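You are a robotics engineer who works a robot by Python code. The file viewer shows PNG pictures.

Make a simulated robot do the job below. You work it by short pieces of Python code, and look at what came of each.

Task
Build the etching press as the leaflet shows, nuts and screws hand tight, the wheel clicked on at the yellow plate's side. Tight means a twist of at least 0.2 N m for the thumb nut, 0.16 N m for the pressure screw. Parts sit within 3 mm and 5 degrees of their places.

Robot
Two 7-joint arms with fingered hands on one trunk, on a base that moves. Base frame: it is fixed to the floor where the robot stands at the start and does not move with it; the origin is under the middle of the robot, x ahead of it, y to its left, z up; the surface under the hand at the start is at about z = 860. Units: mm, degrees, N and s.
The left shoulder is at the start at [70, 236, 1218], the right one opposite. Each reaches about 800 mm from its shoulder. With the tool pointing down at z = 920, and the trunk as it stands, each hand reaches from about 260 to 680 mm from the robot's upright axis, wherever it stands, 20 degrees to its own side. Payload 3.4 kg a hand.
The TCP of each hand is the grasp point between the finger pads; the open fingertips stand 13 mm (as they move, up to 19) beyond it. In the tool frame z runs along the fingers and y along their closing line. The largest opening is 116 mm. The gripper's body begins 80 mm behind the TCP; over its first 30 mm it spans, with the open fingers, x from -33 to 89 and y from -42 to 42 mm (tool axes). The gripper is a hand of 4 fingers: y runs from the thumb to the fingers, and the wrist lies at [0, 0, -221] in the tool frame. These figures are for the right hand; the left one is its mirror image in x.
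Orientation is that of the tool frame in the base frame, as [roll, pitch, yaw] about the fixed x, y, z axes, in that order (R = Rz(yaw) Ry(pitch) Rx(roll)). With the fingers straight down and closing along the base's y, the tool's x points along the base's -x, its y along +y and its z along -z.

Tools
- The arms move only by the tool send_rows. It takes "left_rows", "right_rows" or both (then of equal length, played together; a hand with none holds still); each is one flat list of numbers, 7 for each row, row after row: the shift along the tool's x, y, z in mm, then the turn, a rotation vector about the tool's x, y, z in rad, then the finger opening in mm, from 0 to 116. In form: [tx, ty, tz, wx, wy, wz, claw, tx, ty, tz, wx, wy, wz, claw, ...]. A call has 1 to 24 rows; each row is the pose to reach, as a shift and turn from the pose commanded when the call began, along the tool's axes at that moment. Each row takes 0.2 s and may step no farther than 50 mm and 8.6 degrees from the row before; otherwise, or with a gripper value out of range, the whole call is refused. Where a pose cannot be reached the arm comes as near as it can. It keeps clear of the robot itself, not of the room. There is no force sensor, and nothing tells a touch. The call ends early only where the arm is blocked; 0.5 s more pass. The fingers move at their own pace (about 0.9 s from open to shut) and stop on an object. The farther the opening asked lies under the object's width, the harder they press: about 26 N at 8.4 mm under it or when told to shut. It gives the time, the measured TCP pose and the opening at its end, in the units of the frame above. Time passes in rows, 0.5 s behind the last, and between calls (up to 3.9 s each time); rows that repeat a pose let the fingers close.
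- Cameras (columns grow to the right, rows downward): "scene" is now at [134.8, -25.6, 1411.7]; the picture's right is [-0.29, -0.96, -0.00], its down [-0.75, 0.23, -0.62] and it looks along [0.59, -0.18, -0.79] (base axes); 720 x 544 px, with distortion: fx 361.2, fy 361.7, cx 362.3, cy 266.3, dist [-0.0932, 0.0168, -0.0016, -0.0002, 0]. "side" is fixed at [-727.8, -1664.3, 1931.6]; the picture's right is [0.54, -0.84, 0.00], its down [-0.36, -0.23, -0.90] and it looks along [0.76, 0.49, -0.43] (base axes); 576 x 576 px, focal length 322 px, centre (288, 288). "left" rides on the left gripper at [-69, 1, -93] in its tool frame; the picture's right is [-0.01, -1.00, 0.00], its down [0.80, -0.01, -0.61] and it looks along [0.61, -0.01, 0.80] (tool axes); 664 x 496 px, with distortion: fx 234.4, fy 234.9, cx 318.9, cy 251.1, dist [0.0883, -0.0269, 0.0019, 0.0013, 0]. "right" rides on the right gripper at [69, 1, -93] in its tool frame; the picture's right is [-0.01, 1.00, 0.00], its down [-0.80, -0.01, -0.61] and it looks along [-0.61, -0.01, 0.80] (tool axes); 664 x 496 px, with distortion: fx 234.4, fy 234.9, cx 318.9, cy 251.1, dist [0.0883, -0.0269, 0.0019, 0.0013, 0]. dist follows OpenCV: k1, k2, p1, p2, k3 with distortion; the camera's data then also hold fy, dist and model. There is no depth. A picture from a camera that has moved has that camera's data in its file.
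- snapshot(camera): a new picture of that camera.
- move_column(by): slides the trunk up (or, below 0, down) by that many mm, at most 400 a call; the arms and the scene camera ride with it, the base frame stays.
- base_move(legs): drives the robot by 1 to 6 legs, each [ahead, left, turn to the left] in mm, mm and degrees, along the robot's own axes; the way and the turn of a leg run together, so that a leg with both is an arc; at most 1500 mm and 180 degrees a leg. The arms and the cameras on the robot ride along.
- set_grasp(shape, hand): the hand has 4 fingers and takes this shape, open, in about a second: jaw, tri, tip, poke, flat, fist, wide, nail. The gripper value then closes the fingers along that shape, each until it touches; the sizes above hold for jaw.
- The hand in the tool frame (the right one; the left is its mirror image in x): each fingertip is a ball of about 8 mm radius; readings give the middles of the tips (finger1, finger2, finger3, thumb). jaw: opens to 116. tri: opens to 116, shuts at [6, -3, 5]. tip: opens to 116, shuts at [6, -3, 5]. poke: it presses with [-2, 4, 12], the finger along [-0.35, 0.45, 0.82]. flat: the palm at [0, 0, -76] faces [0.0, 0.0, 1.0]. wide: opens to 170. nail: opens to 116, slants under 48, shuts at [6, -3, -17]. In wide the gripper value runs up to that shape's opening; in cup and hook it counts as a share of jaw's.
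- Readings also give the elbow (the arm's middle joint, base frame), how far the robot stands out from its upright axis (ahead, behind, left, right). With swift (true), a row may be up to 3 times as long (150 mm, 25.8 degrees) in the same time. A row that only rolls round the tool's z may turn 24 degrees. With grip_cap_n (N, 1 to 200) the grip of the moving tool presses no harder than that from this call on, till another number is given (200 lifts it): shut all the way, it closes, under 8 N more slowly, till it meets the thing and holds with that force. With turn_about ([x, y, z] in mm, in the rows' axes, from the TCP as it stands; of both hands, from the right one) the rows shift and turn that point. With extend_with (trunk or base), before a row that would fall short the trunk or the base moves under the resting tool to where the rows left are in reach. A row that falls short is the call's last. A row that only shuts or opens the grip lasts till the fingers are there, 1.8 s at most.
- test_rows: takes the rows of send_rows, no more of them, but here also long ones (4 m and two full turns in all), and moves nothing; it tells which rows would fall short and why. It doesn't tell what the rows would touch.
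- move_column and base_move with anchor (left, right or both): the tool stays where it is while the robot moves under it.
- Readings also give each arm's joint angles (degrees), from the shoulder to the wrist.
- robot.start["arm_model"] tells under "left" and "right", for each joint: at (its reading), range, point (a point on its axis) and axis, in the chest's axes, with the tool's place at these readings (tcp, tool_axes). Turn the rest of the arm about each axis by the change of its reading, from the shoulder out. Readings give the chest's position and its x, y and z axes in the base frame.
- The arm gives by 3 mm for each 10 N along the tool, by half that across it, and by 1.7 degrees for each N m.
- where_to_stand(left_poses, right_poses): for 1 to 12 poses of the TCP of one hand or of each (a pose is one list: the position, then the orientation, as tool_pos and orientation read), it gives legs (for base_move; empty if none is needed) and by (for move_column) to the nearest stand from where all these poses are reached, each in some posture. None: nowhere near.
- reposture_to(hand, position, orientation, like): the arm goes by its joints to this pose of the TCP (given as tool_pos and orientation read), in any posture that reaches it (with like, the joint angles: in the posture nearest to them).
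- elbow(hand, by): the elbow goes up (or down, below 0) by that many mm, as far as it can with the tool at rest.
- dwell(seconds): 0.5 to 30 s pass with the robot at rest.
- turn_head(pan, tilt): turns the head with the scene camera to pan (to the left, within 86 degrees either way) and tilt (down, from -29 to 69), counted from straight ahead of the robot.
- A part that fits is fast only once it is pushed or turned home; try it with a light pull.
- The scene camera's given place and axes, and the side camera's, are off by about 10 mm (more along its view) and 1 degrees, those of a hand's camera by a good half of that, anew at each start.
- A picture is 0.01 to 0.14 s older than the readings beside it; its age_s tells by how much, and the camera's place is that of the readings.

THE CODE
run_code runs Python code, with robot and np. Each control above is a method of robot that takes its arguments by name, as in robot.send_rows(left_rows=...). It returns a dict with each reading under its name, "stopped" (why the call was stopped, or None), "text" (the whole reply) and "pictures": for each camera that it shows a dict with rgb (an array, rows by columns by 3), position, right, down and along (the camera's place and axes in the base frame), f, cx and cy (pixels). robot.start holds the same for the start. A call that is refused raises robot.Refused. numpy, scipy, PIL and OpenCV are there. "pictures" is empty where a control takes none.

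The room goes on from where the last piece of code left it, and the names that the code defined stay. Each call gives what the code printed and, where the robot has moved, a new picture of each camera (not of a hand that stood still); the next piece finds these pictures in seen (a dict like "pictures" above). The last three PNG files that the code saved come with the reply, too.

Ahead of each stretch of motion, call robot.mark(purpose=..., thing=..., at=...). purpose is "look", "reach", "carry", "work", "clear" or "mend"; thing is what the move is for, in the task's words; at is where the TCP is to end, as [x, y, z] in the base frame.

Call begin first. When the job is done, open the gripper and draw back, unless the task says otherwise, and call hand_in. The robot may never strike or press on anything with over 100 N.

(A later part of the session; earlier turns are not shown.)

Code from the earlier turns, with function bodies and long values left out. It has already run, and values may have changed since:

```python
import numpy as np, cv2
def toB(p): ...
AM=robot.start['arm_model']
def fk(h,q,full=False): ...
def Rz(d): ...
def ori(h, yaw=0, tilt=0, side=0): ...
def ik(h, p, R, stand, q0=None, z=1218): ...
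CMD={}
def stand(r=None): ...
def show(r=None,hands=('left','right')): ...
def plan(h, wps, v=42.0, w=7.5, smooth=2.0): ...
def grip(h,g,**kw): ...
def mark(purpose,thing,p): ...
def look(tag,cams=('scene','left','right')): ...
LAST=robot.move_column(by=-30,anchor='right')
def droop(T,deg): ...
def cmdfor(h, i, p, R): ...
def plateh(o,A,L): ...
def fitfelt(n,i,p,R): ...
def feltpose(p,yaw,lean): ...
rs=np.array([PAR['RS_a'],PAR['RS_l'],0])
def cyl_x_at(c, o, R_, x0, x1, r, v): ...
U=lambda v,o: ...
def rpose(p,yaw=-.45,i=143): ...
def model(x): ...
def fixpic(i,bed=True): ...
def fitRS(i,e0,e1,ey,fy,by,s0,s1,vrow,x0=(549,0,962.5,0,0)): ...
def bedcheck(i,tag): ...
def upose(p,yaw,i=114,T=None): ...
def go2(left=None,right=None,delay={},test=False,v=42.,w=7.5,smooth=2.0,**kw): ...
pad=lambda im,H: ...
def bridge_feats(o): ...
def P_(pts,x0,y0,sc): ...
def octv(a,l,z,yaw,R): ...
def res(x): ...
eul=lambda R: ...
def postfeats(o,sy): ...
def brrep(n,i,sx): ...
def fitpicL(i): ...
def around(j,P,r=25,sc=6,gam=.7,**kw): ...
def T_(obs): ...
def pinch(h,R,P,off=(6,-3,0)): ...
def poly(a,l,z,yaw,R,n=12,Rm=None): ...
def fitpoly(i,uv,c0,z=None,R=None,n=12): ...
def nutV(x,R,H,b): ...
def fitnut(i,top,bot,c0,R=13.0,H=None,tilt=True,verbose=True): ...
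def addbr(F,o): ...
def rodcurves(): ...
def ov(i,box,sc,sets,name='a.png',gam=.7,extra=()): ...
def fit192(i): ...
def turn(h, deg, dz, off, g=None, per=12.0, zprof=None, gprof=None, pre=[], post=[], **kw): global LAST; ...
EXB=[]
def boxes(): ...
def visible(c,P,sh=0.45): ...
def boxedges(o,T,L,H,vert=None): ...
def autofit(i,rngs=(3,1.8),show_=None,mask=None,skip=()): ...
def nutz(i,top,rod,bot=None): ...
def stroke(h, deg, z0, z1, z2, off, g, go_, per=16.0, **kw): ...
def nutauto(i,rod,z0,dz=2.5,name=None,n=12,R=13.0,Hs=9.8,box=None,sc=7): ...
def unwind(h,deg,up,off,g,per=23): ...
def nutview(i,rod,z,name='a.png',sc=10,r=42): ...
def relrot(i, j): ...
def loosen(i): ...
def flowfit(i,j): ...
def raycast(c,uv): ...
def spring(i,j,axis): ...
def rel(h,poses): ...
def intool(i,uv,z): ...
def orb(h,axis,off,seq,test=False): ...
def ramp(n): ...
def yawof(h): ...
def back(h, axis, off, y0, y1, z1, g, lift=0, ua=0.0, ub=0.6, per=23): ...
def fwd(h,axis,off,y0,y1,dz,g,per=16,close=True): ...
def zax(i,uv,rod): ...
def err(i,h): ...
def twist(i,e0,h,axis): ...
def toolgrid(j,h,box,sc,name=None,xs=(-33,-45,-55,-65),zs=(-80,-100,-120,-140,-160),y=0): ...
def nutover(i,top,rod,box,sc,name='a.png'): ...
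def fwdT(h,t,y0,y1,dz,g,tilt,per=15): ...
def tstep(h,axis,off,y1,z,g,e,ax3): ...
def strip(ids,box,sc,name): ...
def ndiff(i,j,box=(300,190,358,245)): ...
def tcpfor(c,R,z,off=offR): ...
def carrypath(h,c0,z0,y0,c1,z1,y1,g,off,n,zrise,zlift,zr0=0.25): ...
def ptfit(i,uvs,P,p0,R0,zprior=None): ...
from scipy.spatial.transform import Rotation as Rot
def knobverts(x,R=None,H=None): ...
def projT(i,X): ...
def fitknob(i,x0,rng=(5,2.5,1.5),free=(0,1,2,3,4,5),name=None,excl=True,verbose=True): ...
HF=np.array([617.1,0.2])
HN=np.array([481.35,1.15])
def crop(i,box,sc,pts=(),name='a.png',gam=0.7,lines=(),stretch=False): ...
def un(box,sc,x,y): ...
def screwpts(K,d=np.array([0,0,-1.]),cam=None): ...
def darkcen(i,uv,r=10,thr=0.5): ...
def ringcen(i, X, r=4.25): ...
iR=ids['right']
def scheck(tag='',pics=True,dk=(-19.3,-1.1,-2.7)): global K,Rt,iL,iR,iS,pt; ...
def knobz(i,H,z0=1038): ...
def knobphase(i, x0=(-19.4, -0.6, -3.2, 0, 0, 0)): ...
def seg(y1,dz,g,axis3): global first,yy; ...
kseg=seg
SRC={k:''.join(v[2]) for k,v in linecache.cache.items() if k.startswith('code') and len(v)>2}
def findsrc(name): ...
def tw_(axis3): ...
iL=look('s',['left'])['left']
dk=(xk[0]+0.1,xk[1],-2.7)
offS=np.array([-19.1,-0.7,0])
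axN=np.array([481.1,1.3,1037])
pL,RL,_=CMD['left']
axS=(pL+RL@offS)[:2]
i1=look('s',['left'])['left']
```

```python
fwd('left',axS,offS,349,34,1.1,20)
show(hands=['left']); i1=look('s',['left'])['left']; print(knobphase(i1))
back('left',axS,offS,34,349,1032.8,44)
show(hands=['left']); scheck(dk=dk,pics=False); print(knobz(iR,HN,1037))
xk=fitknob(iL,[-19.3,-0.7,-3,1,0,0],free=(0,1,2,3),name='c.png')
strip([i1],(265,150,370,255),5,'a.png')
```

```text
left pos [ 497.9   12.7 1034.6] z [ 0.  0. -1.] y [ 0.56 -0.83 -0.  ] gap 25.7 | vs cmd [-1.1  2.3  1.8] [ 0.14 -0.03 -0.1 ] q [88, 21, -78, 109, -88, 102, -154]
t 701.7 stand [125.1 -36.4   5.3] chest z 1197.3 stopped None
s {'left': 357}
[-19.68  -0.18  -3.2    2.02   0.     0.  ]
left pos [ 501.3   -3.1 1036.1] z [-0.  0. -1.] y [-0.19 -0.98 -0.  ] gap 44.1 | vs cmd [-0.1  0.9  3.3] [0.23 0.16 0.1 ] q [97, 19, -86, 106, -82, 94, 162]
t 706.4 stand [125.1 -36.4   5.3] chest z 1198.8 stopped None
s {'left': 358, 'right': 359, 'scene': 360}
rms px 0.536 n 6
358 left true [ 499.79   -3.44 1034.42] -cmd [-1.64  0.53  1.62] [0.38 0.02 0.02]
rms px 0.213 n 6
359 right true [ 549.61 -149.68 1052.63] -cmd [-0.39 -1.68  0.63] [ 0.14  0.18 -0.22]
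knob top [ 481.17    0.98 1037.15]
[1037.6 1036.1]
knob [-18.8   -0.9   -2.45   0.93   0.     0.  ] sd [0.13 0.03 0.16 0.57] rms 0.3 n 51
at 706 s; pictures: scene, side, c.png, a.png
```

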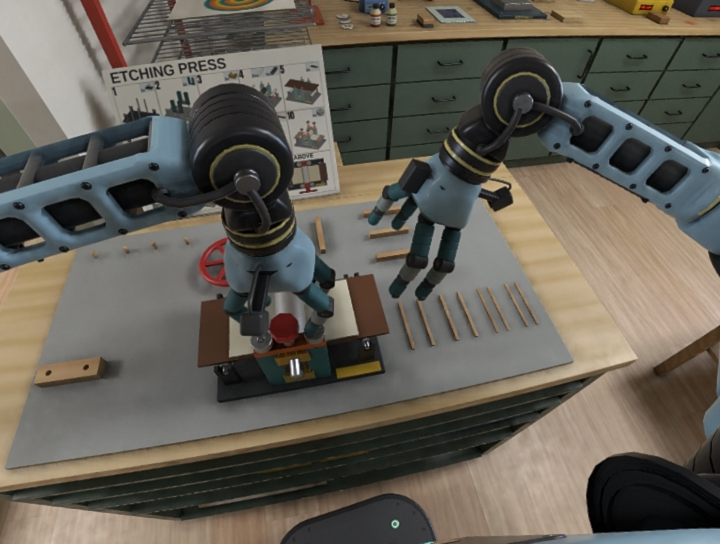

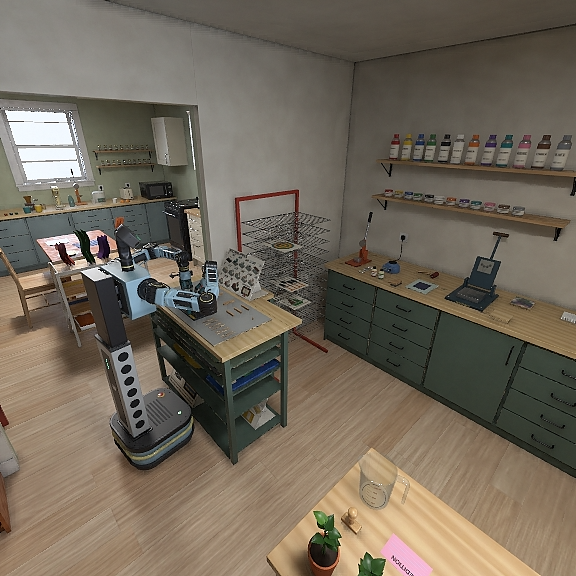

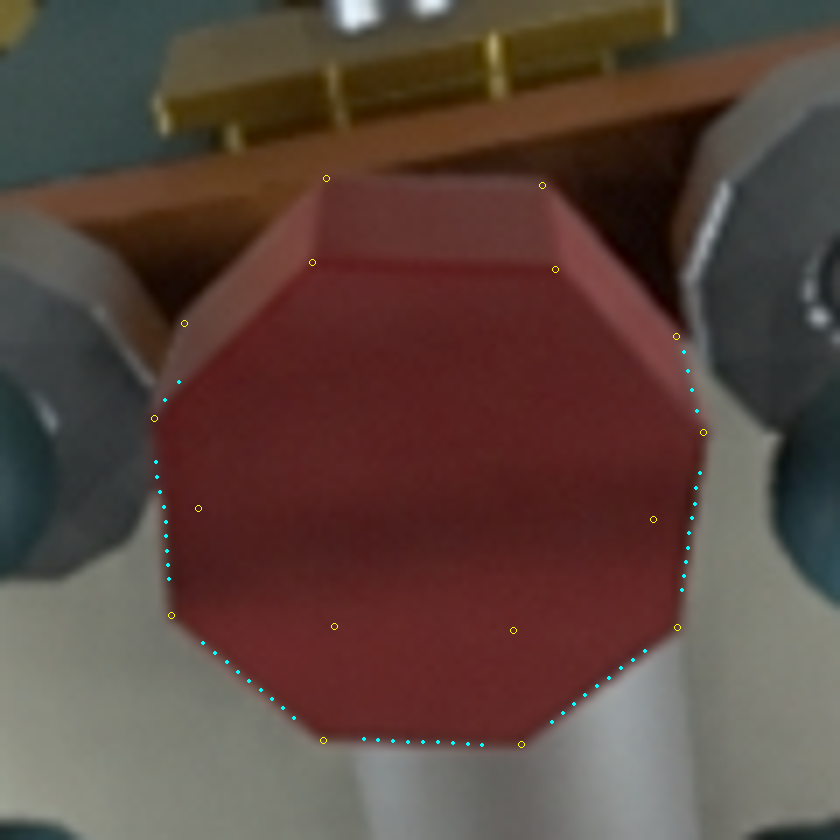

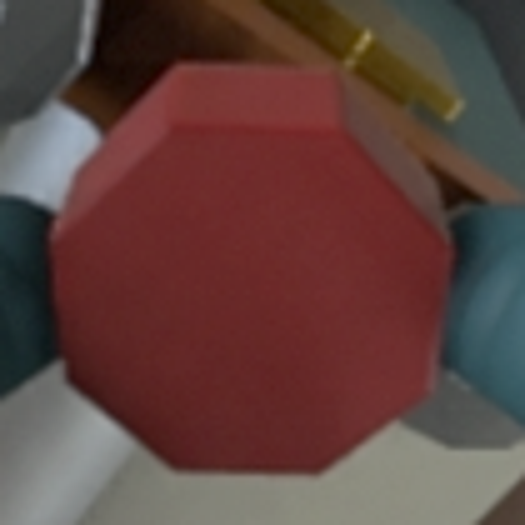

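```python
eO=err(iL,'left'); ims=[iL]; yy=349; first=True
xk,tw=kseg(229,0.4,18,axN); ph0=xk[3]; z=CMD['left'][0][2]; e_free=err(ims[-1],'left')
for k in range(6):
    if xk[3]<min(ph0,1.5)-2.5 or abs(xk[0]+19.5)>2.5: break
    yy-=14; orb('left',axS,offS,[(yy+7,z,18),(yy,z,18)]); xk,tw=tw_(axN)
strip(ims[-4:],(265,150,370,255),4,'c.png')
```

```text
s {'left': 361}
rms px 0.348 n 6
361 left true [ 468.78  -14.26 1032.4 ] -cmd [-0.98 -0.66 -0.  ] [0.33 0.23 0.29]
left pos [ 469.2  -13.1 1031.5] z [-0.01  0.   -1.  ] y [-0.76  0.65  0.01] gap 25.8 | vs cmd [-0.6  0.5 -0.9] [0.12 0.29 0.2 ] q [93, 18, -82, 112, -84, 97, 48]
t 709.4 stand [125.  -36.4   5.3] chest z 1198.0 stopped None
yaw 229 knob [-18.83   0.12  -3.2   -1.26   0.     0.  ] twist 0.33 0.16 [ 4.4 -8. ]
s {'left': 362}
rms px 0.462 n 6
362 left true [ 465.8   -10.64 1032.81] -cmd [-0.96 -0.62  0.41] [0.11 0.08 0.56]
left pos [ 466.5   -9.4 1033.2] z [-0.  0. -1.] y [-0.58  0.81  0.  ] gap 25.8 | vs cmd [-0.2  0.6  0.8] [0.08 0.06 0.4 ] q [92, 19, -82, 113, -84, 97, 35]
t 710.4 stand [125.  -36.4   5.3] chest z 1198.0 stopped None
yaw 215 knob [-18.95   0.18  -3.2   -3.44   0.     0.  ] twist 0.49 0.32 [ 4.5 -7.7]
s {'left': 363}
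rms px 0.398 n 6
363 left true [ 464.11   -6.14 1032.55] -cmd [-0.62 -0.31  0.15] [ 0.06 -0.1   0.96]
left pos [ 464.8   -6.7 1033. ] z [ 0.  0. -1.] y [-0.37  0.93 -0.  ] gap 25.8 | vs cmd [ 0.1 -0.9  0.6] [ 0.04 -0.09  0.8 ] q [92, 19, -81, 114, -85, 98, 22]
t 711.5 stand [125.1 -36.4   5.3] chest z 1198.0 stopped None
yaw 201 knob [-17.93   0.28  -3.2  -10.97   0.     0.  ] twist 0.7 0.55 [ 6.8 -5.6]
at 712 s; pictures: scene, left, side, c.png
```

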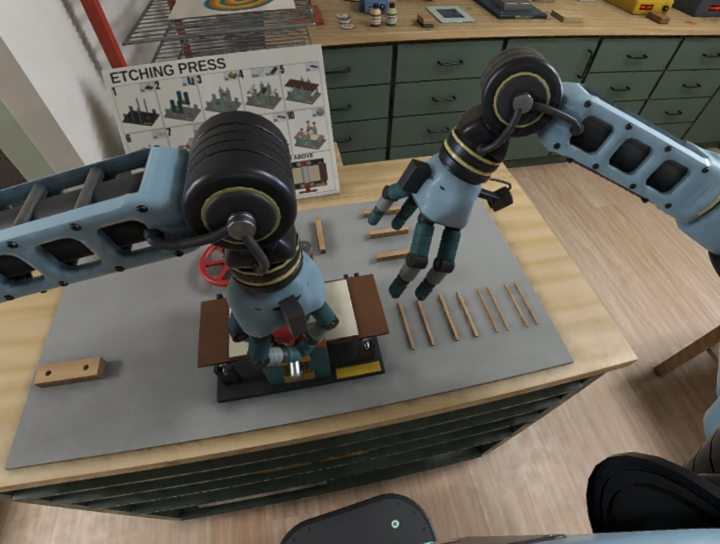

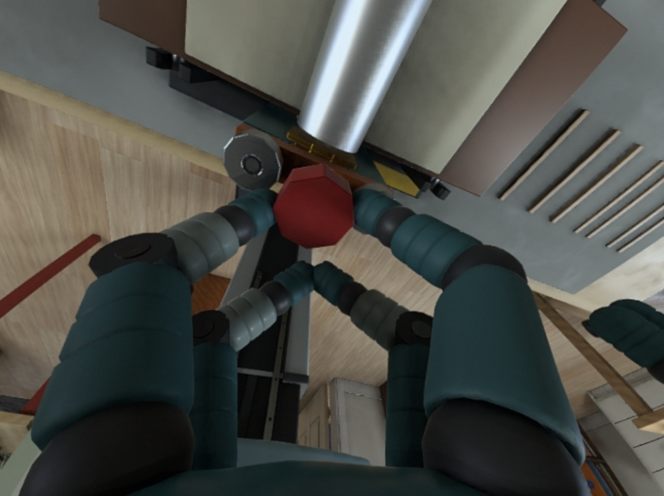

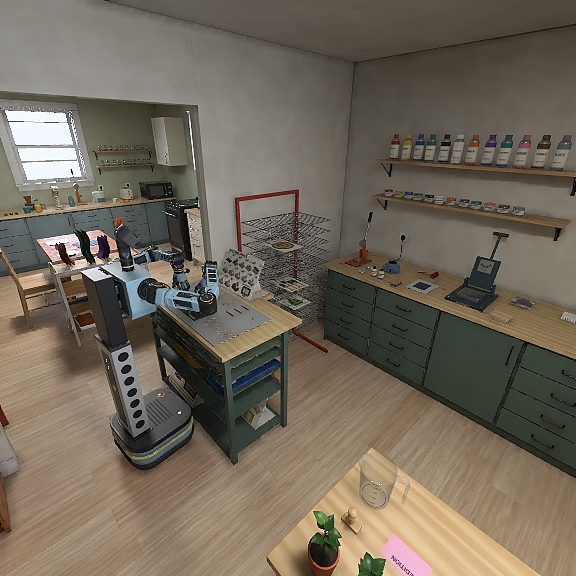

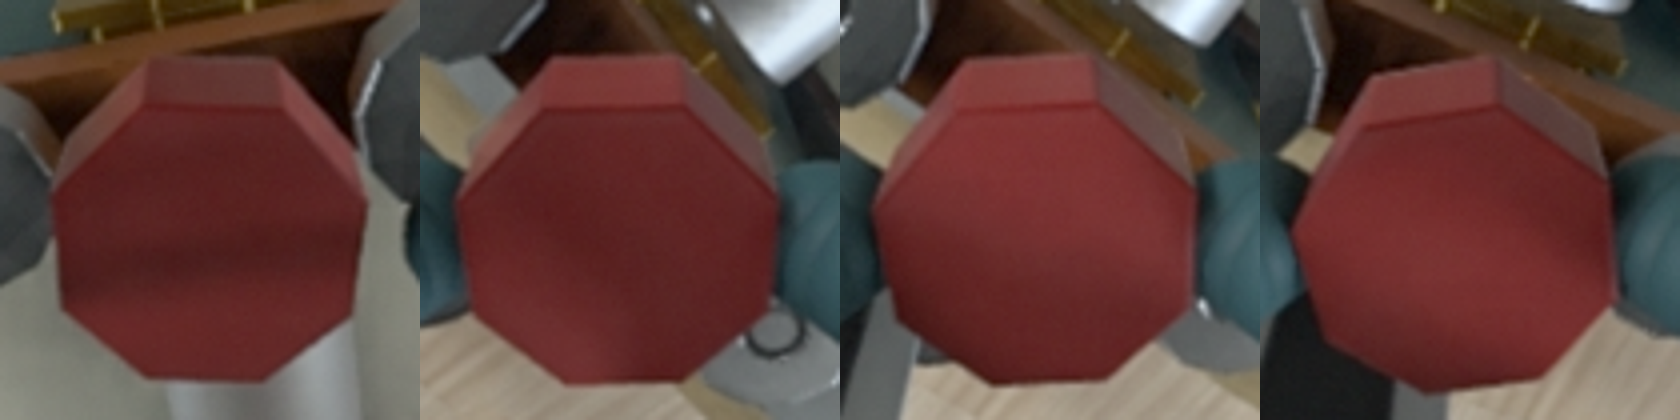

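```python
i=ims[-1]
mark('clear','pressure screw',CMD['left'][0])
grip('left',46)
show(hands=['left']); scheck(dk=dk,pics=False); print(knobz(iR,HN,1036), knobz(iR,HF,1036))
spring(i,iL,axN); print(twist(i,err(iL,'left'),'left',axN))
EXB.append(((481.1,1.3,1029.5),(16.5,16.5,7.2))); EXB.append(((481.1,1.3,1010),(6,6,13)))
for k,s in findsrc('drive')+findsrc('repost')+findsrc('shape')+findsrc('redidx')+findsrc('go2')+findsrc('go')+findsrc('plan')+findsrc('play'): print(k); print(s)
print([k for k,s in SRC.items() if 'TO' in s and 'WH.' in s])
```

```text
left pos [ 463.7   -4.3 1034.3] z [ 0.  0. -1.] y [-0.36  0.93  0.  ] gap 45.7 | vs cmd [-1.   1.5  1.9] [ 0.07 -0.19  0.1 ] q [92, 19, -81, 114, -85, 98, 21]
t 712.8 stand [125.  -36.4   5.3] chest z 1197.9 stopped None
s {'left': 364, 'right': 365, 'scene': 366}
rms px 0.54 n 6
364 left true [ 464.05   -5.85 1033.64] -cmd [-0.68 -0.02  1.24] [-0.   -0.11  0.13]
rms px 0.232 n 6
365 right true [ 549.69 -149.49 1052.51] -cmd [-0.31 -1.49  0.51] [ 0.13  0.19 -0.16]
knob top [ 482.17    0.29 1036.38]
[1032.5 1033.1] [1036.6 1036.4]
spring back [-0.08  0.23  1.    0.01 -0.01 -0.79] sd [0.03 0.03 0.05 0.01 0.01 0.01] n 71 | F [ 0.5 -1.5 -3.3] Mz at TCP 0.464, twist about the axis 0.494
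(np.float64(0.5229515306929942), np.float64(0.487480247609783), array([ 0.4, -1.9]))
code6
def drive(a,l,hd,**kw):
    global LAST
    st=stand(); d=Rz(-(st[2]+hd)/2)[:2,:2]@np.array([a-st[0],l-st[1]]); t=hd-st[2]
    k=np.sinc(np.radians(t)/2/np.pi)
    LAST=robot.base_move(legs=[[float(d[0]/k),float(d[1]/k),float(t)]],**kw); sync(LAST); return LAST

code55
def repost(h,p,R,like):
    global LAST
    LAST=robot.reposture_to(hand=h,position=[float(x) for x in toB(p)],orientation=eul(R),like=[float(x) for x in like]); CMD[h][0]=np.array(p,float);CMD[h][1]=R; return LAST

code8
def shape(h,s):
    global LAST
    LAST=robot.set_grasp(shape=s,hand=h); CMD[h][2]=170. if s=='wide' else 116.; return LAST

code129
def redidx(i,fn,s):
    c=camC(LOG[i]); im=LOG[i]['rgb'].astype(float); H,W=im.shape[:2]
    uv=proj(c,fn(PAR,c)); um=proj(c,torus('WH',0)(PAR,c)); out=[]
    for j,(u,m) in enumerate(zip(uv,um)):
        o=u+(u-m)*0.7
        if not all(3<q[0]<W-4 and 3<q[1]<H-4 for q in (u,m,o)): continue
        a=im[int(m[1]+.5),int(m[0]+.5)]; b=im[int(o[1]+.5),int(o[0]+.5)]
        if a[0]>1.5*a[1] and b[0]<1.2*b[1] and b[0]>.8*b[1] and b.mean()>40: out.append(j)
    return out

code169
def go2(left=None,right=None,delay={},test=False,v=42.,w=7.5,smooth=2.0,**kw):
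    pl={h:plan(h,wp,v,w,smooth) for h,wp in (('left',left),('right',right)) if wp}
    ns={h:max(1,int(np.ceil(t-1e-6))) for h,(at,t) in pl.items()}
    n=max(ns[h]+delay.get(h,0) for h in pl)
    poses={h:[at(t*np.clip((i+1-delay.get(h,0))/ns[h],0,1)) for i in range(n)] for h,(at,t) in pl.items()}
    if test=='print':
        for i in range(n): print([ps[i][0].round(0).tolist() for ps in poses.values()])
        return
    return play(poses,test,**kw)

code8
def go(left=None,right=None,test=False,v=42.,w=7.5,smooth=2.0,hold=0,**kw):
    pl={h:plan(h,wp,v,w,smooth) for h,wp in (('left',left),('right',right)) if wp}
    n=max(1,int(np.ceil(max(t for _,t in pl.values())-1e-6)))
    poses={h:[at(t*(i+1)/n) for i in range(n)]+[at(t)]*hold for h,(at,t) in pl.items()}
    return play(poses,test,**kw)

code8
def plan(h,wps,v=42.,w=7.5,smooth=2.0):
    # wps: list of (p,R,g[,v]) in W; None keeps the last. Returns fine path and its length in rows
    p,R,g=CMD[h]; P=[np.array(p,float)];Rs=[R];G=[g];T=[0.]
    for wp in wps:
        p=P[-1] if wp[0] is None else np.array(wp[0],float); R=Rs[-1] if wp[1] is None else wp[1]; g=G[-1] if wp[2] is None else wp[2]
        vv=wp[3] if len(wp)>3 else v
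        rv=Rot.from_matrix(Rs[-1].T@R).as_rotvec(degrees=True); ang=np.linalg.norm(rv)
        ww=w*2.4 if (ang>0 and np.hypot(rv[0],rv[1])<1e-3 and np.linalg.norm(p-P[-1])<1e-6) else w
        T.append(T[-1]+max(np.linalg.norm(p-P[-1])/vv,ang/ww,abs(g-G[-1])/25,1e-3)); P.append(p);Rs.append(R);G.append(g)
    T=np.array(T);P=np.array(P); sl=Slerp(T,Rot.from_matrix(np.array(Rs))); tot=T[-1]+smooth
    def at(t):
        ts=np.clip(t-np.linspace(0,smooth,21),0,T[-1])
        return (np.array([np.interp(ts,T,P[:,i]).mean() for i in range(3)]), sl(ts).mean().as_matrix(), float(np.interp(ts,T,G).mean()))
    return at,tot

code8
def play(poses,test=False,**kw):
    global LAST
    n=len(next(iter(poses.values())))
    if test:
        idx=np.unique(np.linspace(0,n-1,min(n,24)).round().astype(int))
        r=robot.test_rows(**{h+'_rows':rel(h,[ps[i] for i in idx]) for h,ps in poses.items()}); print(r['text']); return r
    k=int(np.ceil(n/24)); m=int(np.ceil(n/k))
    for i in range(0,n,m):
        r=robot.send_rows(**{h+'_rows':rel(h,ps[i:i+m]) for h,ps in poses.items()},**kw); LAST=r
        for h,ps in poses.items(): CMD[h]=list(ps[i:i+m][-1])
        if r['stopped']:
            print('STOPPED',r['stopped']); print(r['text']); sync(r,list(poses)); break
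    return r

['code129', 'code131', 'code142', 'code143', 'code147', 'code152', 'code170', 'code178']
at 713 s; pictures: scene, left, side
```

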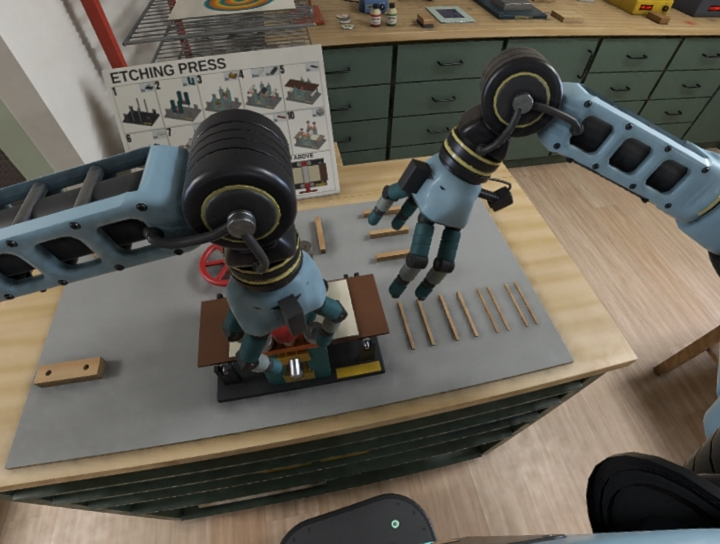

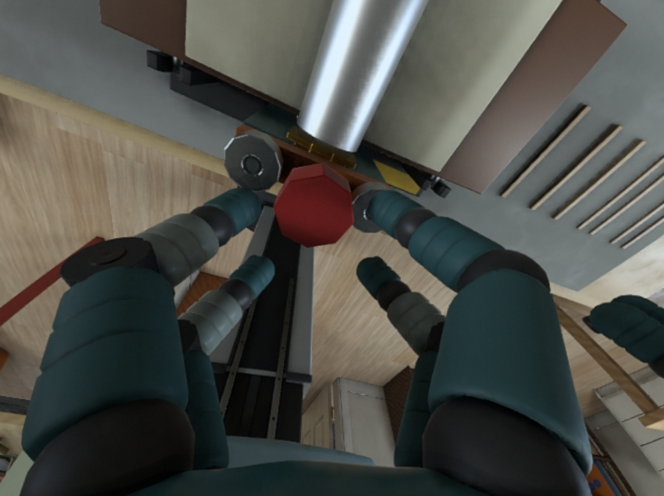

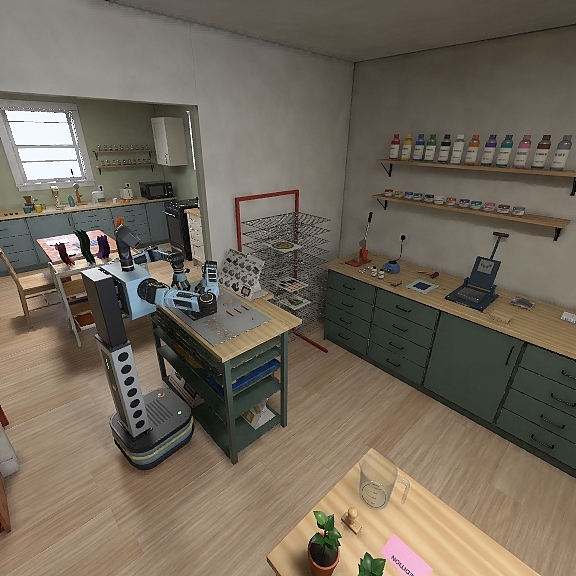

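```python
print(findsrc('ori')[-1][1]); print(findsrc('ik')[-1][1]); print(findsrc('torus')[-1][1]); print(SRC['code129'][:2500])
WC=np.array([717.6,104.35,892.8])
Rp=ori('left',180); Ri=ori('left',180,-90); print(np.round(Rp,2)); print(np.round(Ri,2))
def PZ(p,R): return [float(x) for x in toB(np.array(p,float))]+eul(R)
for ps in ([PZ([400,1,962.6],Ri),PZ([448,1,962.6],Ri)],[PZ([717.6,104.35,897],Rp),PZ([400,1,962.6],Ri),PZ([448,1,962.6],Ri)]):
    r=robot.where_to_stand(left_poses=ps); print(r['text'])
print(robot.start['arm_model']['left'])
```

```text
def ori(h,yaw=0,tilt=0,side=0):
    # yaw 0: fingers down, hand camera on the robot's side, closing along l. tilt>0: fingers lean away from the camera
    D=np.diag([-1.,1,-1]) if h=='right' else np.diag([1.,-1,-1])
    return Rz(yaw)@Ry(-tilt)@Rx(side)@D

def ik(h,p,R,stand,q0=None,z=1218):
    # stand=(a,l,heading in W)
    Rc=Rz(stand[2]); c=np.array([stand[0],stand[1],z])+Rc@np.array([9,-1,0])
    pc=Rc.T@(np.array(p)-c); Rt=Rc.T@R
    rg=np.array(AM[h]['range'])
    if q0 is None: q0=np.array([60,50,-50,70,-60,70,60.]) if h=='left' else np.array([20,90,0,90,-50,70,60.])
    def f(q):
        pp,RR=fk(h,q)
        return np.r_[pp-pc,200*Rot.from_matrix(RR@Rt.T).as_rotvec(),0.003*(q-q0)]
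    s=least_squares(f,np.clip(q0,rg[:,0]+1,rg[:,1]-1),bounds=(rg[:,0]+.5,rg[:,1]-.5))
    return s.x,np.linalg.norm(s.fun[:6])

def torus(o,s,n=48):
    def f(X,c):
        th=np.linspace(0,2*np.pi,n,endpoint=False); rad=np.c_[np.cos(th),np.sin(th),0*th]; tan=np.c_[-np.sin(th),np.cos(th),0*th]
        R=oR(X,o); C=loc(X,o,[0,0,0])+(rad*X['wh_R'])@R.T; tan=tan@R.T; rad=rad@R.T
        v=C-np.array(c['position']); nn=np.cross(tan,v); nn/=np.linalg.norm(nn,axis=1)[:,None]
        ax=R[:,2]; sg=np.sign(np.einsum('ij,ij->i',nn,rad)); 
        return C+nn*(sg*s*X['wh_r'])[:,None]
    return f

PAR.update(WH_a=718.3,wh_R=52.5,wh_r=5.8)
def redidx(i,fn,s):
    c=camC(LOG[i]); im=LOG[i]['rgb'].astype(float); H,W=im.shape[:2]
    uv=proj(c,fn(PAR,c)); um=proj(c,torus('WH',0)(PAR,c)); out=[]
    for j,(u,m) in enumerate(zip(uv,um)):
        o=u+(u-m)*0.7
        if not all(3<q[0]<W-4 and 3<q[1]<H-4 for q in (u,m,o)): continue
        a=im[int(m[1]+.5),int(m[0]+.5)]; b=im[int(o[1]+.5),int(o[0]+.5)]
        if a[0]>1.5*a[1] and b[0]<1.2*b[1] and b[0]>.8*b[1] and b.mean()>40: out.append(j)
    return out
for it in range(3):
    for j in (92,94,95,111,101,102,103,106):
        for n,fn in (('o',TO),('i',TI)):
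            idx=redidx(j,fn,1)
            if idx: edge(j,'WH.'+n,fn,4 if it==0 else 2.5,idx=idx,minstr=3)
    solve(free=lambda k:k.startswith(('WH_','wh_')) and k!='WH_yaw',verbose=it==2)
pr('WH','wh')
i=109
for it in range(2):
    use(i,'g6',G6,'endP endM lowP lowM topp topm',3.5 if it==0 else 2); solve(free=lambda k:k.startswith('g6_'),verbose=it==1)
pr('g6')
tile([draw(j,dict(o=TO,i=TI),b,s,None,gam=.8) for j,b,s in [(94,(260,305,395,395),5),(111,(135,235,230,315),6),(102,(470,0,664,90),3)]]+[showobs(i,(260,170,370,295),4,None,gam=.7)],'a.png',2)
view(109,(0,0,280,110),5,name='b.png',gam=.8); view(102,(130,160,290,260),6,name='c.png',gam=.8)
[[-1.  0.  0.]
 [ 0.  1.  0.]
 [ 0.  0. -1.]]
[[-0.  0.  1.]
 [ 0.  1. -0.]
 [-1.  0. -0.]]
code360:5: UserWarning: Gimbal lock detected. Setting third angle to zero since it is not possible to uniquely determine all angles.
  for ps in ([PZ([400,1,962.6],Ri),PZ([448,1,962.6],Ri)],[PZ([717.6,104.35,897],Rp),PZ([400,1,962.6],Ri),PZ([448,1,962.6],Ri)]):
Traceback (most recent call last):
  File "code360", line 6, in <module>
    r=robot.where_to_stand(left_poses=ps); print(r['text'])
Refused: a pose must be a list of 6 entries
at 713 s; pictures: none, as the robot has not moved
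```

```python
import warnings; warnings.filterwarnings('ignore')
print(findsrc('eul')[-1][1]); print(findsrc('toB')[-1][1] if findsrc('toB') else '')
def PZ(p,R): return [float(x) for x in toB(np.array(p,float))]+[float(x) for x in Rot.from_matrix(Rz(-14)@R).as_euler('xyz',degrees=True)]
print(PZ(CMD['left'][0],CMD['left'][1]), LAST['left_tool_pos'], LAST['left_orientation'])
for ps in ([PZ([400,1,962.6],Ri),PZ([448,1,962.6],Ri)],[PZ([717.6,104.35,897],Rp),PZ([400,1,962.6],Ri),PZ([448,1,962.6],Ri)]):
    r=robot.where_to_stand(left_poses=ps); print(r['text'])
print(np.array(AM['left']['range']))
q0=np.array([92,19,-81,114,-85,98,21.])
qp,e=ik('left',[717.6,104.35,897],Rp,stand(),q0,1198); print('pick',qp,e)
for st in ([125,-36.4,5.3],[25,-36.4,5.3],[-60,-50,5.3],[-120,-55,5.3]):
    q=qp.copy(); out=[]
    for u in np.linspace(0,1,11):
        p=np.array([717.6,104.35,1080])*(1-u)+np.array([400,1,962.6])*u
        p[0]=(717.6+st[0]-125)*(1-u)+400*u
        q,e=ik('left',p,ori('left',180,-90*u),st,q,1198); out.append(e)
    q2,e2=ik('left',[448,1,962.6],Ri,st,q,1198)
    print(st,np.round(q),np.round(max(out),1),np.round(q2),round(e2,1))
```

```text
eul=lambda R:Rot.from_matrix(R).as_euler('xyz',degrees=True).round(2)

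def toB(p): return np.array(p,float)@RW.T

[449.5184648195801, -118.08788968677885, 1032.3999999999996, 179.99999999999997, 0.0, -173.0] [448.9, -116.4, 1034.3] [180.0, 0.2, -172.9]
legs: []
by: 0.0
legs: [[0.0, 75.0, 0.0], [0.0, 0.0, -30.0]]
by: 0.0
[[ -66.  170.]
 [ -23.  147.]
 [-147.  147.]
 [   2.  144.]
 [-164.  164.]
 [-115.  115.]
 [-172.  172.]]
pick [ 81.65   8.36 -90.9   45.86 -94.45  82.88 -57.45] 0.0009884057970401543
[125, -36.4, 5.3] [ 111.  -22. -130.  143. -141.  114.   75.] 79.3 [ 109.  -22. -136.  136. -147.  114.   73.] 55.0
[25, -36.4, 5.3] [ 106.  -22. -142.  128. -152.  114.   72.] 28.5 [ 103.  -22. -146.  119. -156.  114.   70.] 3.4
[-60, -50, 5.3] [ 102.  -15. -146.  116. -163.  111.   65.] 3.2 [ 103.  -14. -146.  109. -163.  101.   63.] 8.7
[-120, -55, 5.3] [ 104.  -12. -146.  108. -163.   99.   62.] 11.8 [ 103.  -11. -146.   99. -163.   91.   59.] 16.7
at 713 s; pictures: scene, side
```

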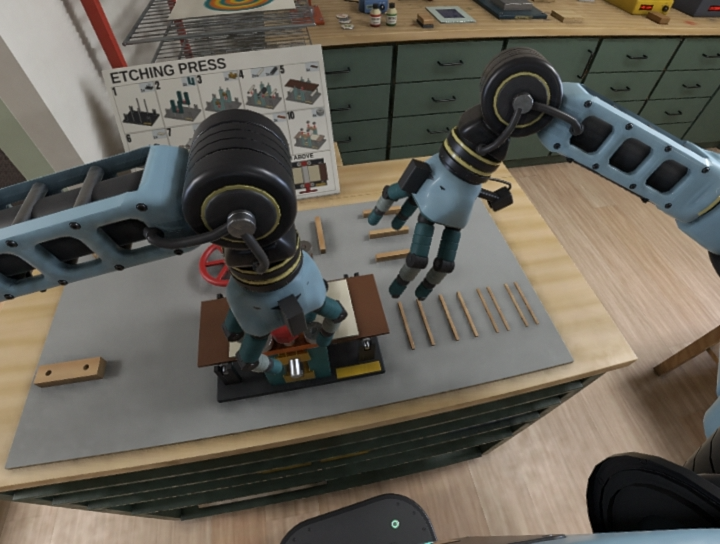

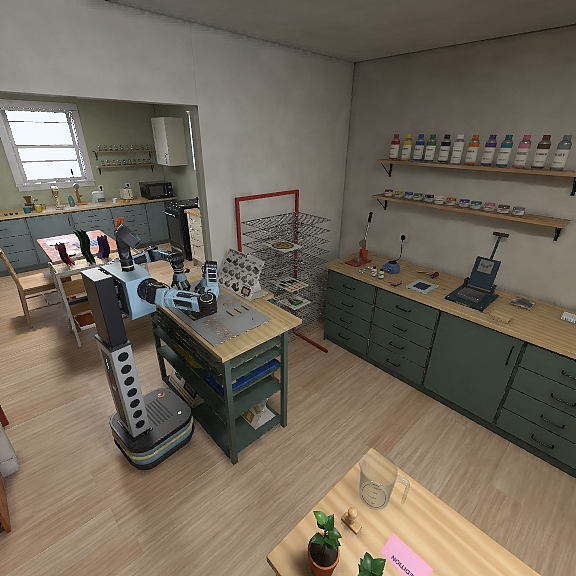

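```python
print(findsrc('fk')[-1][1]); A=AM['left']; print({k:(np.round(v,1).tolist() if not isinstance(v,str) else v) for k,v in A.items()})
rg=np.array(A['range'],float)
def elbowof(h,q):
    A=AM[h]; P=[np.array(x,float) for x in A['point']]; X=[np.array(x,float) for x in A['axis']]; e=P[3].copy()
    for k in (2,1,0):
        e=P[k]+Rot.from_rotvec(X[k]*np.radians(q[k]-A['at'][k])).apply(e-P[k])
    return e
def margin(q): return np.min(np.minimum(q-rg[:,0],rg[:,1]-q))
rs=np.random.RandomState(0)
def sols(p,R,st,z,n=25):
    out=[]
    for k in range(n):
        q0=rg[:,0]+rs.rand(7)*(rg[:,1]-rg[:,0]); q,e=ik('left',p,R,st,q0,z)
        if e<0.5: out.append(q)
    return out
for st,z in (([-100,-57,5.3],1198),([-100,-57,5.3],1060),([-60,-160,5.3],1198)):
    S=sols([425,1,962.6],Ri,st,z); S.sort(key=lambda q:-margin(q)); print(st,z)
    for q in S[:8]: print('  ',np.round(q),round(margin(q)),np.round(np.array([st[0],st[1],z])+Rz(st[2])@(elbowof('left',q)+[9,-1,0])))
```

```text
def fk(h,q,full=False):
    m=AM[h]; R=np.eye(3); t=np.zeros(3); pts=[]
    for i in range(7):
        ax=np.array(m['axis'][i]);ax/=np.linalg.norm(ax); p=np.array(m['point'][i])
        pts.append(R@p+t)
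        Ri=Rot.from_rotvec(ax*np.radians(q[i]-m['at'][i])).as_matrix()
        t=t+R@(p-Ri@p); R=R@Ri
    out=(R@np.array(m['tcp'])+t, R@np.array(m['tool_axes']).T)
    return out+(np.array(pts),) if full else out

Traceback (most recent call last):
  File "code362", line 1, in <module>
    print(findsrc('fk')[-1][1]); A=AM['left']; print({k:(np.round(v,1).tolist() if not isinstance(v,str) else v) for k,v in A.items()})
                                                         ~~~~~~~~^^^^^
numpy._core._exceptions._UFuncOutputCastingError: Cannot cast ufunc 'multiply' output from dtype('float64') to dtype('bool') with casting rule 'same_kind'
at 713 s; pictures: none, as the robot has not moved
```

```python
rg=np.array(AM['left']['range'],float)
def elbowW(q,st,z,h='left'): return np.array([st[0],st[1],z])+Rz(st[2])@(fk(h,q,True)[2][3]+[9,-1,0])
def margin(q): return np.min(np.minimum(q-rg[:,0],rg[:,1]-q))
rs=np.random.RandomState(0)
def sols(p,R,st,z,n=25):
    out=[]
    for k in range(n):
        q0=rg[:,0]+rs.rand(7)*(rg[:,1]-rg[:,0]); q,e=ik('left',p,R,st,q0,z)
        if e<0.5: out.append(q)
    return out
for st,z in (([-100,-57,5.3],1198),([-100,-57,5.3],1060),([-60,-200,5.3],1198)):
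    S=sols([425,1,962.6],Ri,st,z); S.sort(key=lambda q:-margin(q)); print(st,z)
    for q in S[:10]: print('  ',np.round(q),round(margin(q)),np.round(elbowW(q,st,z)))
print('pick elbow',np.round(elbowW(qp,stand(),1198)))
```

```text
[-100, -57, 5.3] 1198
   [ 23.  21. -68. 107. 122.  64.  -6.] 37 [ 59. 269. 958.]
   [  4.  10. -49. 107. 111.  47. -17.] 33 [-12. 214. 927.]
   [  3.   9. -48. 107. 111.  46. -17.] 32 [-14. 212. 926.]
   [ -6.  -0. -39. 107. 105.  34. -23.] 23 [-51. 164. 924.]
   [  4.  10. -49. 107. -68. -48. 164.] 8 [ -9. 217. 927.]
   [  6.  12. -51. 107. -68. -49. 165.] 7 [ -3. 223. 929.]
   [ 17.  19. -62. 107. -61. -60. 171.] 1 [ 38. 257. 946.]
   [ 18.  19. -64. 107. -61. -61. 171.] 1 [ 44. 260. 949.]
   [ 100.   -7. -146.  107.    7. -100. -121.] 1 [ 227.  160. 1222.]
   [-20. -22. -25. 107.  94.  11. -33.] 1 [-95.  64. 956.]
[-100, -57, 5.3] 1060
   [ 12.   4. -46. 123. -47. -59. 134.] 21 [ 31. 190. 796.]
   [  9.   1. -44. 123. 132.  56. -50.] 21 [ 18. 174. 793.]
   [ 19.  10. -51. 123. 135.  65. -40.] 21 [ 58. 219. 807.]
   [ 32.  18. -61. 123. 140.  74. -29.] 21 [100. 260. 840.]
   [ 38.  21. -66. 123. 143.  78. -24.] 21 [118. 274. 858.]
   [ 44.  24. -71. 123. 146.  82. -19.] 18 [136. 286. 880.]
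   [ 100.   19. -117.  123.   -2.  -97. -155.] 17 [ 211.  277. 1093.]
   [ -0. -10. -39. 123. -50. -47. 120.] 13 [-19. 124. 793.]
   [ 44.  24. -71. 123. -34. -82. 161.] 11 [135. 286. 880.]
   [ -2. -12. -38. 123. 130.  45. -62.] 11 [-26. 113. 795.]
[-60, -200, 5.3] 1198
   [-26.  -2. -11. 125. -23. -10. 106.] 19 [-100.   19.  941.]
   [ -7.  40. -38. 125. 118.  44.  -3.] 19 [-24. 204. 976.]
   [-20.  20. -22. 125. 119.  26. -21.] 19 [-76. 121. 944.]
   [-21.  18. -21. 125. 120.  24. -23.] 19 [-80. 111. 942.]
   [  6.  49. -53. 125. 120.  54.   4.] 19 [  15.  237. 1005.]
   [-24.   9. -16. 125. 129.  16. -38.] 19 [-93.  68. 938.]
   [ 41.  56. -90. 125. 128.  71.  17.] 19 [  89.  264. 1066.]
   [-20.  20. -22. 125. -61. -25. 159.] 13 [-77. 120. 944.]
   [ -28.  -13.   -7.  125. -150.   11. -134.] 10 [-99. -31. 950.]
   [  37.   56.  -86.  125.  -53.  -70. -164.] 8 [  82.  263. 1060.]
pick elbow [ 449.  242. 1158.]
at 713 s; pictures: none, as the robot has not moved
```

```python
st2=[-80,-55.4,5.3]; zc=1198
def fkW(q,st,z,h='left'):
    p,R,pts=fk(h,q,True); Rc=Rz(st[2]); c=np.array([st[0],st[1],z])+Rc@np.array([9,-1,0]); return c+Rc@p,Rc@R,c+pts@Rc.T
th=np.linspace(0,2*np.pi,24,endpoint=False)
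BODY=np.vstack([np.c_[57.4*np.cos(th),57.4*np.sin(th),5+0*th],[[0,0,31]],[[x,y,z] for x in (-33,33) for y,z in ((102,-35),(-102,-35),(74,13),(-74,13))],[[-95,y,z] for y in (-22,22) for z in (-80,-125)],[[56,0,-100]]])
OBS=[((550,0,934),(90,45,66)),((481,0,1018),(17,46,19)),((617,0,1018),(17,46,19)),((550,0,905),(88,140,37)),((460,1,962.6),(13,6,6)),((750,0,820),(352,520,50)),((550,-150,1090),(100,32,48))]
def clear(p,R):
    X=p+BODY@R.T; return [round(float(np.min(np.linalg.norm(np.maximum(np.abs(X-c)-np.array(h_),0),axis=1)))) for c,h_ in OBS]
for yaw,qlike,name in ((360,[4,10,-49,107,-68,-48,164],'A top'),(180,[4,10,-49,107,111,47,-17],'B top'),(180,[4,10,-49,107,-68,-48,-16],'A bottom'),(360,[4,10,-49,107,-68,-48,-16],'A bottom 360')):
    qpk,e=ik('left',[717.6,104.35,897],ori('left',yaw),stand(),np.r_[qp[:6],-57+(yaw-180)],zc)
    ql,e1=ik('left',[690,125,1010],ori('left',yaw),stand(),qpk,zc)
    Rt_=Ri if 'top' in name else ori('left',0,90)
    qe,e2=ik('left',[385,1,975],Rt_,st2,np.array(qlike,float),zc)
    print(name,np.round(ql),np.round(qe),round(e1+e2,2))
    for u in np.linspace(0,1,9):
        p,R,pts=fkW(ql*(1-u)+qe*u,st2,zc); print('  ',np.round(p),np.round(R[:,2],2),np.round(R[:,1],2),clear(p,R))
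```

```text
A top [ 92.  20. -87.  65. -90.  94. 130.] [ -4.  14. -53. 118. -73. -52. 162.] 0.0
   [ 485.  106. 1010.] [-0.  0. -1.] [ 0. -1.  0.] [0, 3, 72, 37, 38, 109, 122]
   [467.   1. 946.] [ 0.03 -0.33 -0.94] [-0.03 -0.94  0.33] [0, 23, 79, 0, 38, 38, 44]
   [434. -96. 922.] [ 0.04 -0.64 -0.76] [ 0.04 -0.76  0.64] [0, 0, 114, 0, 41, 0, 27]
   [ 402. -169.  936.] [ 0.09 -0.87 -0.48] [ 0.18 -0.46  0.87] [31, 38, 156, 19, 69, 0, 4]
   [ 385. -206.  972.] [ 0.23 -0.96 -0.17] [ 0.34 -0.08  0.94] [68, 76, 195, 57, 96, 22, 8]
   [ 386. -201. 1009.] [ 0.45 -0.89  0.09] [0.46 0.32 0.82] [90, 89, 179, 66, 109, 60, 0]
   [ 398. -157. 1027.] [ 0.7  -0.67  0.23] [0.46 0.68 0.57] [57, 31, 153, 51, 97, 84, 12]
   [ 403.  -85. 1015.] [ 0.92 -0.36  0.19] [0.3  0.92 0.26] [15, 18, 154, 43, 38, 89, 36]
   [385.   1. 975.] [ 1. -0.  0.] [-0.  1. -0.] [44, 54, 186, 57, 32, 48, 77]
B top [ 92.  20. -87.  65. -90.  94. -50.] [ -4.  14. -53. 118. 107.  52. -19.] 0.0
   [ 485.  106. 1010.] [-0. -0. -1.] [-0.  1.  0.] [0, 3, 68, 37, 38, 109, 122]
   [374. -19. 973.] [-0.39 -0.42 -0.82] [-0.05  0.9  -0.44] [0, 0, 89, 37, 30, 48, 33]
   [ 276. -101. 1018.] [-0.67 -0.66 -0.33] [-0.33  0.67 -0.66] [38, 39, 171, 61, 46, 97, 65]
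   [ 231. -128. 1105.] [-0.68 -0.68  0.28] [-0.69  0.45 -0.56] [123, 125, 253, 126, 144, 136, 101]
   [ 249. -107. 1180.] [-0.38 -0.51  0.77] [-0.91  0.37 -0.21] [182, 183, 292, 186, 201, 189, 103]
   [ 308.  -61. 1202.] [ 0.1  -0.25  0.96] [-0.86  0.46  0.21] [163, 130, 225, 217, 190, 231, 64]
   [ 369.  -16. 1158.] [ 0.58 -0.03  0.82] [-0.59  0.68  0.44] [80, 52, 176, 134, 118, 193, 57]
   [ 399.    7. 1070.] [0.9  0.06 0.44] [-0.24  0.9   0.36] [29, 23, 159, 75, 55, 121, 56]
   [385.   1. 975.] [ 1. -0.  0.] [-0.  1. -0.] [44, 54, 186, 57, 32, 48, 77]
A bottom [ 92.  20. -87.  65. -90.  94. -50.] [ -4.  14. -53. 118. -73. -52. -18.] 0.0
   [ 485.  106. 1010.] [-0. -0. -1.] [-0.  1.  0.] [0, 3, 68, 37, 38, 109, 122]
   [467.   1. 946.] [ 0.03 -0.33 -0.94] [ 0.03  0.94 -0.33] [0, 38, 39, 0, 38, 38, 44]
   [434. -96. 922.] [ 0.04 -0.64 -0.76] [-0.04  0.76 -0.64] [0, 25, 74, 0, 55, 0, 27]
   [ 402. -169.  936.] [ 0.09 -0.87 -0.48] [-0.18  0.46 -0.87] [0, 9, 113, 3, 30, 0, 4]
   [ 385. -206.  972.] [ 0.23 -0.96 -0.17] [-0.34  0.08 -0.94] [19, 26, 151, 17, 56, 21, 8]
   [ 386. -201. 1009.] [ 0.45 -0.89  0.09] [-0.46 -0.32 -0.82] [48, 63, 176, 38, 58, 56, 0]
   [ 398. -157. 1027.] [ 0.71 -0.67  0.23] [-0.46 -0.68 -0.57] [57, 31, 153, 50, 71, 54, 12]
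   [ 403.  -85. 1015.] [ 0.92 -0.36  0.19] [-0.3  -0.92 -0.26] [15, 18, 154, 43, 38, 58, 36]
   [385.   1. 975.] [1. 0. 0.] [-0. -1.  0.] [44, 54, 186, 57, 32, 48, 77]
A bottom 360 [ 92.  20. -87.  65. -90.  94. 130.] [ -4.  14. -53. 118. -73. -52. -18.] 0.0
   [ 485.  106. 1010.] [-0.  0. -1.] [ 0. -1.  0.] [0, 3, 72, 37, 38, 109, 122]
   [467.   1. 946.] [ 0.03 -0.33 -0.94] [-0.41 -0.87  0.29] [0, 21, 85, 0, 38, 37, 41]
   [434. -96. 922.] [ 0.04 -0.64 -0.76] [-0.68 -0.58  0.45] [0, 14, 110, 0, 69, 0, 60]
   [ 402. -169.  936.] [ 0.09 -0.87 -0.48] [-0.84 -0.33  0.43] [48, 70, 138, 0, 100, 3, 35]
   [ 385. -206.  972.] [ 0.23 -0.96 -0.17] [-0.91 -0.27  0.31] [97, 103, 158, 4, 137, 46, 46]
   [ 386. -201. 1009.] [ 0.45 -0.89  0.09] [-0.88 -0.43  0.2 ] [77, 74, 154, 13, 125, 54, 14]
   [ 398. -157. 1027.] [ 0.71 -0.67  0.23] [-0.71 -0.69  0.15] [30, 22, 155, 33, 67, 57, 12]
   [ 403.  -85. 1015.] [ 0.92 -0.36  0.19] [-0.38 -0.92  0.12] [12, 25, 154, 37, 24, 58, 36]
   [385.   1. 975.] [1. 0. 0.] [-0. -1.  0.] [44, 54, 186, 57, 32, 48, 77]
at 713 s; pictures: none, as the robot has not moved
```

```python
def evalpath(q0,q1,st,z,n=13,obs=OBS):
    Ps=[];cl=[]
    for u in np.linspace(0,1,n):
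        p,R,pts=fkW(q0*(1-u)+q1*u,st,z); Ps.append(p); X=p+BODY@R.T
        cl.append(min(np.min(np.linalg.norm(np.maximum(np.abs(X-c)-np.array(h_),0),axis=1)) for c,h_ in obs))
    Ps=np.array(Ps); L=np.linalg.norm(np.diff(Ps,axis=0),axis=1).sum(); d=Ps[-1]-Ps[0]; t=np.clip((Ps-Ps[0])@d/(d@d+1e-9),0,1)
    dev=np.linalg.norm(Ps-Ps[0]-t[:,None]*d,axis=1).max(); sink=min(Ps[0,2],Ps[-1,2])-Ps[:,2].min()
    return L,min(cl),dev,sink,Ps
res=[]; rs=np.random.RandomState(1)
import time; t0=time.time()
while time.time()-t0<50:
    st=[rs.choice([-80,-120]),-57,5.3]; yaw=360; top=rs.rand()<0.7
    if not top: yaw=rs.choice([180,360])
    tilt=rs.uniform(0,65)*(1 if yaw==360 else -1)
    p0=np.array([rs.uniform(330,520),rs.uniform(80,380),rs.uniform(1000,1180)])
    q0,e0_=ik('left',p0,ori('left',yaw,tilt),st,np.array([92,35,-87,85,-95,94-abs(tilt),130-(360-yaw)]),zc)
    if e0_>0.5 or margin(q0)<8 or abs(q0[2]+87)>20: continue
    p1=np.array([rs.uniform(330,390),rs.uniform(0,200),rs.uniform(965,1080)])
    k=rs.rand(); ql=np.array([-6,0,-39,110,-75,-34,157])*(1-k)+np.array([25,25,-68,110,-58,-64,174])*k
    if not top: ql[6]-=180
    q1,e1_=ik('left',p1,Ri if top else ori('left',0,90),st,ql,zc)
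    if e1_>0.5 or margin(q1)<6: continue
    L,cl,dev,sink,Ps=evalpath(q0,q1,st,zc)
    pl=np.array([717.6+st[0]-125,104-20,1000])
    tot=L+np.linalg.norm(p0-pl)+np.linalg.norm(p1-[395,1,963])
    if cl>35 and dev<170 and sink<35: res.append((tot,L,cl,dev,sink,st[0],yaw,top,tilt,p0,p1,q0,q1))
res.sort(key=lambda r:r[0]); print(len(res))
for r in res[:14]: print(np.round(r[:5]),r[5:8],round(r[8]),*[np.round(x).astype(int) for x in r[9:]])
```

```text
3
[865. 613.  39. 166.  32.] (np.int64(-120), 360, True) 14 [ 380  227 1010] [ 364   29 1033] [ 92  57 -88 105 -97  83 133] [ 12  24 -57 127 -54 -64 156]
[981. 604.  51. 168.   0.] (np.int64(-120), 360, True) 7 [ 335  306 1071] [ 375   90 1017] [ 97  67 -82 103 -88  97 121] [  2  31 -44 129 -52 -52 158]
[1054.  639.   66.  115.   20.] (np.int64(-120), 360, True) 51 [ 350  376 1032] [ 364    9 1056] [  86  101  -92  127 -119   39  124] [ -2   7 -47 127 -58 -52 139]
at 713 s; pictures: none, as the robot has not moved
```

```python
def trypath(wps,n=24,h='left'):
    at,tot=plan(h,wps,42.,7.5,0.5); ps=[at(tot*(k+1)/n) for k in range(n)]
    r=robot.test_rows(**{h+'_rows':rel(h,ps)}); return r['text'].split('\n')[0][:230]
pL,RL,_=CMD['left']
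for yaw in (180,360):
  sg=1 if yaw==360 else -1
  pre=[(pL+[0,0,50],RL,46),([640,104,1080],ori('left',(201+yaw)/2),116),([717.6,104,1000],ori('left',yaw),116),([717.6,104,897],ori('left',yaw),116),([690,104,1070],ori('left',yaw),100)]
  for da,dl,dz in ((225,20,0),(300,25,0),(225,150,0),(225,280,0),(300,280,0),(225,20,150),(300,150,150),(300,280,150)):
    T=np.array([da,dl,dz])
    w=pre+[(np.array([385,1,985])+T,ori('left',yaw,90*sg),100),(np.array([395,1,962.6])+T,ori('left',yaw,90*sg),100),(np.array([450,1,962.6])+T,ori('left',yaw,90*sg),100)]
    print(yaw,T,trypath(w))
```

```text
180 [225  20   0] left hand would fall short: row 23, 24 (row 23: joint 3, 5 at its end (1 is at the shoulder); short by 21.0 mm and 2.0 degrees; another posture of the arm reaches the last pose; with extend_with the robot looks for a place from wh
180 [300  25   0] left hand would fall short: row 22, 23, 24 (row 22: joint 3, 5 at its end (1 is at the shoulder); short by 3.0 mm and 3.0 degrees; another posture of the arm reaches the last pose; with extend_with the robot looks for a place from
180 [225 150   0] left hand would fall short: row 20, 21, 22, 23, 24 (row 20: joint 3, 5 at its end (1 is at the shoulder); short by 6.0 mm and 4.0 degrees; another posture of the arm reaches the last pose; with extend_with the robot looks for a pl
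180 [225 280   0] left hand would fall short: row 20, 21, 22, 23, 24 (row 20: joint 5 at its end (1 is at the shoulder); short by 19.0 mm and 8.0 degrees; another posture of the arm reaches the last pose; with extend_with the robot looks for a plac
180 [300 280   0] left hand would fall short: row 20, 21, 22, 23, 24 (row 20: joint 5 at its end (1 is at the shoulder); short by 13.0 mm and 7.0 degrees; another posture of the arm reaches the last pose; with extend_with the robot looks for a plac
180 [225  20 150] every row is in reach
180 [300 150 150] left hand would fall short: row 22, 23, 24 (row 22: joint 3, 5 at its end (1 is at the shoulder); short by 8.0 mm and 10.0 degrees; another posture of the arm reaches the last pose; with extend_with the robot looks for a place fro
180 [300 280 150] left hand would fall short: row 21, 22, 23, 24 (row 21: joint 5 at its end (1 is at the shoulder); short by 4.0 mm and 2.0 degrees; another posture of the arm reaches the last pose; with extend_with the robot looks for a place fro
360 [225  20   0] left hand would fall short: row 21, 22, 23, 24 (row 21: joint 5, 7 at its end (1 is at the shoulder); short by 12.0 mm and 9.0 degrees; another posture of the arm reaches the last pose; with extend_with the robot looks for a place
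360 [300  25   0] left hand would fall short: row 21, 22, 23, 24 (row 21: joint 5, 7 at its end (1 is at the shoulder); short by 7.0 mm and 5.0 degrees; another posture of the arm reaches the last pose; with extend_with the robot looks for a place 
360 [225 150   0] left hand would fall short: row 21, 22, 23, 24 (row 21: joint 5, 7 at its end (1 is at the shoulder); short by 8.0 mm and 6.0 degrees; another posture of the arm reaches the last pose; with extend_with the robot looks for a place 
360 [225 280   0] left hand would fall short: row 21, 22, 23, 24 (row 21: joint 5, 7 at its end (1 is at the shoulder); short by 10.0 mm and 4.0 degrees; another posture of the arm reaches the last pose; with extend_with the robot looks for a place
360 [300 280   0] left hand would fall short: row 21, 22, 23, 24 (row 21: joint 5 at its end (1 is at the shoulder); short by 5.0 mm and 2.0 degrees; another posture of the arm reaches the last pose; with extend_with the robot looks for a place fro
360 [225  20 150] left hand would fall short: row 22, 23, 24 (row 22: joint 5, 7 at its end (1 is at the shoulder); short by 13.0 mm and 11.0 degrees; another posture of the arm reaches the last pose; with extend_with the robot looks for a place fr
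360 [300 150 150] left hand would fall short: row 22, 23, 24 (row 22: joint 5, 7 at its end (1 is at the shoulder); short by 3.0 mm and 6.0 degrees; another posture of the arm reaches the last pose; with extend_with the robot looks for a place from
360 [300 280 150] left hand would fall short: row 22, 23, 24 (row 22: joint 5 at its end (1 is at the shoulder); short by 8.0 mm and 4.0 degrees; another posture of the arm reaches the last pose; with extend_with the robot looks for a place from wh
at 713 s; pictures: scene, side
```

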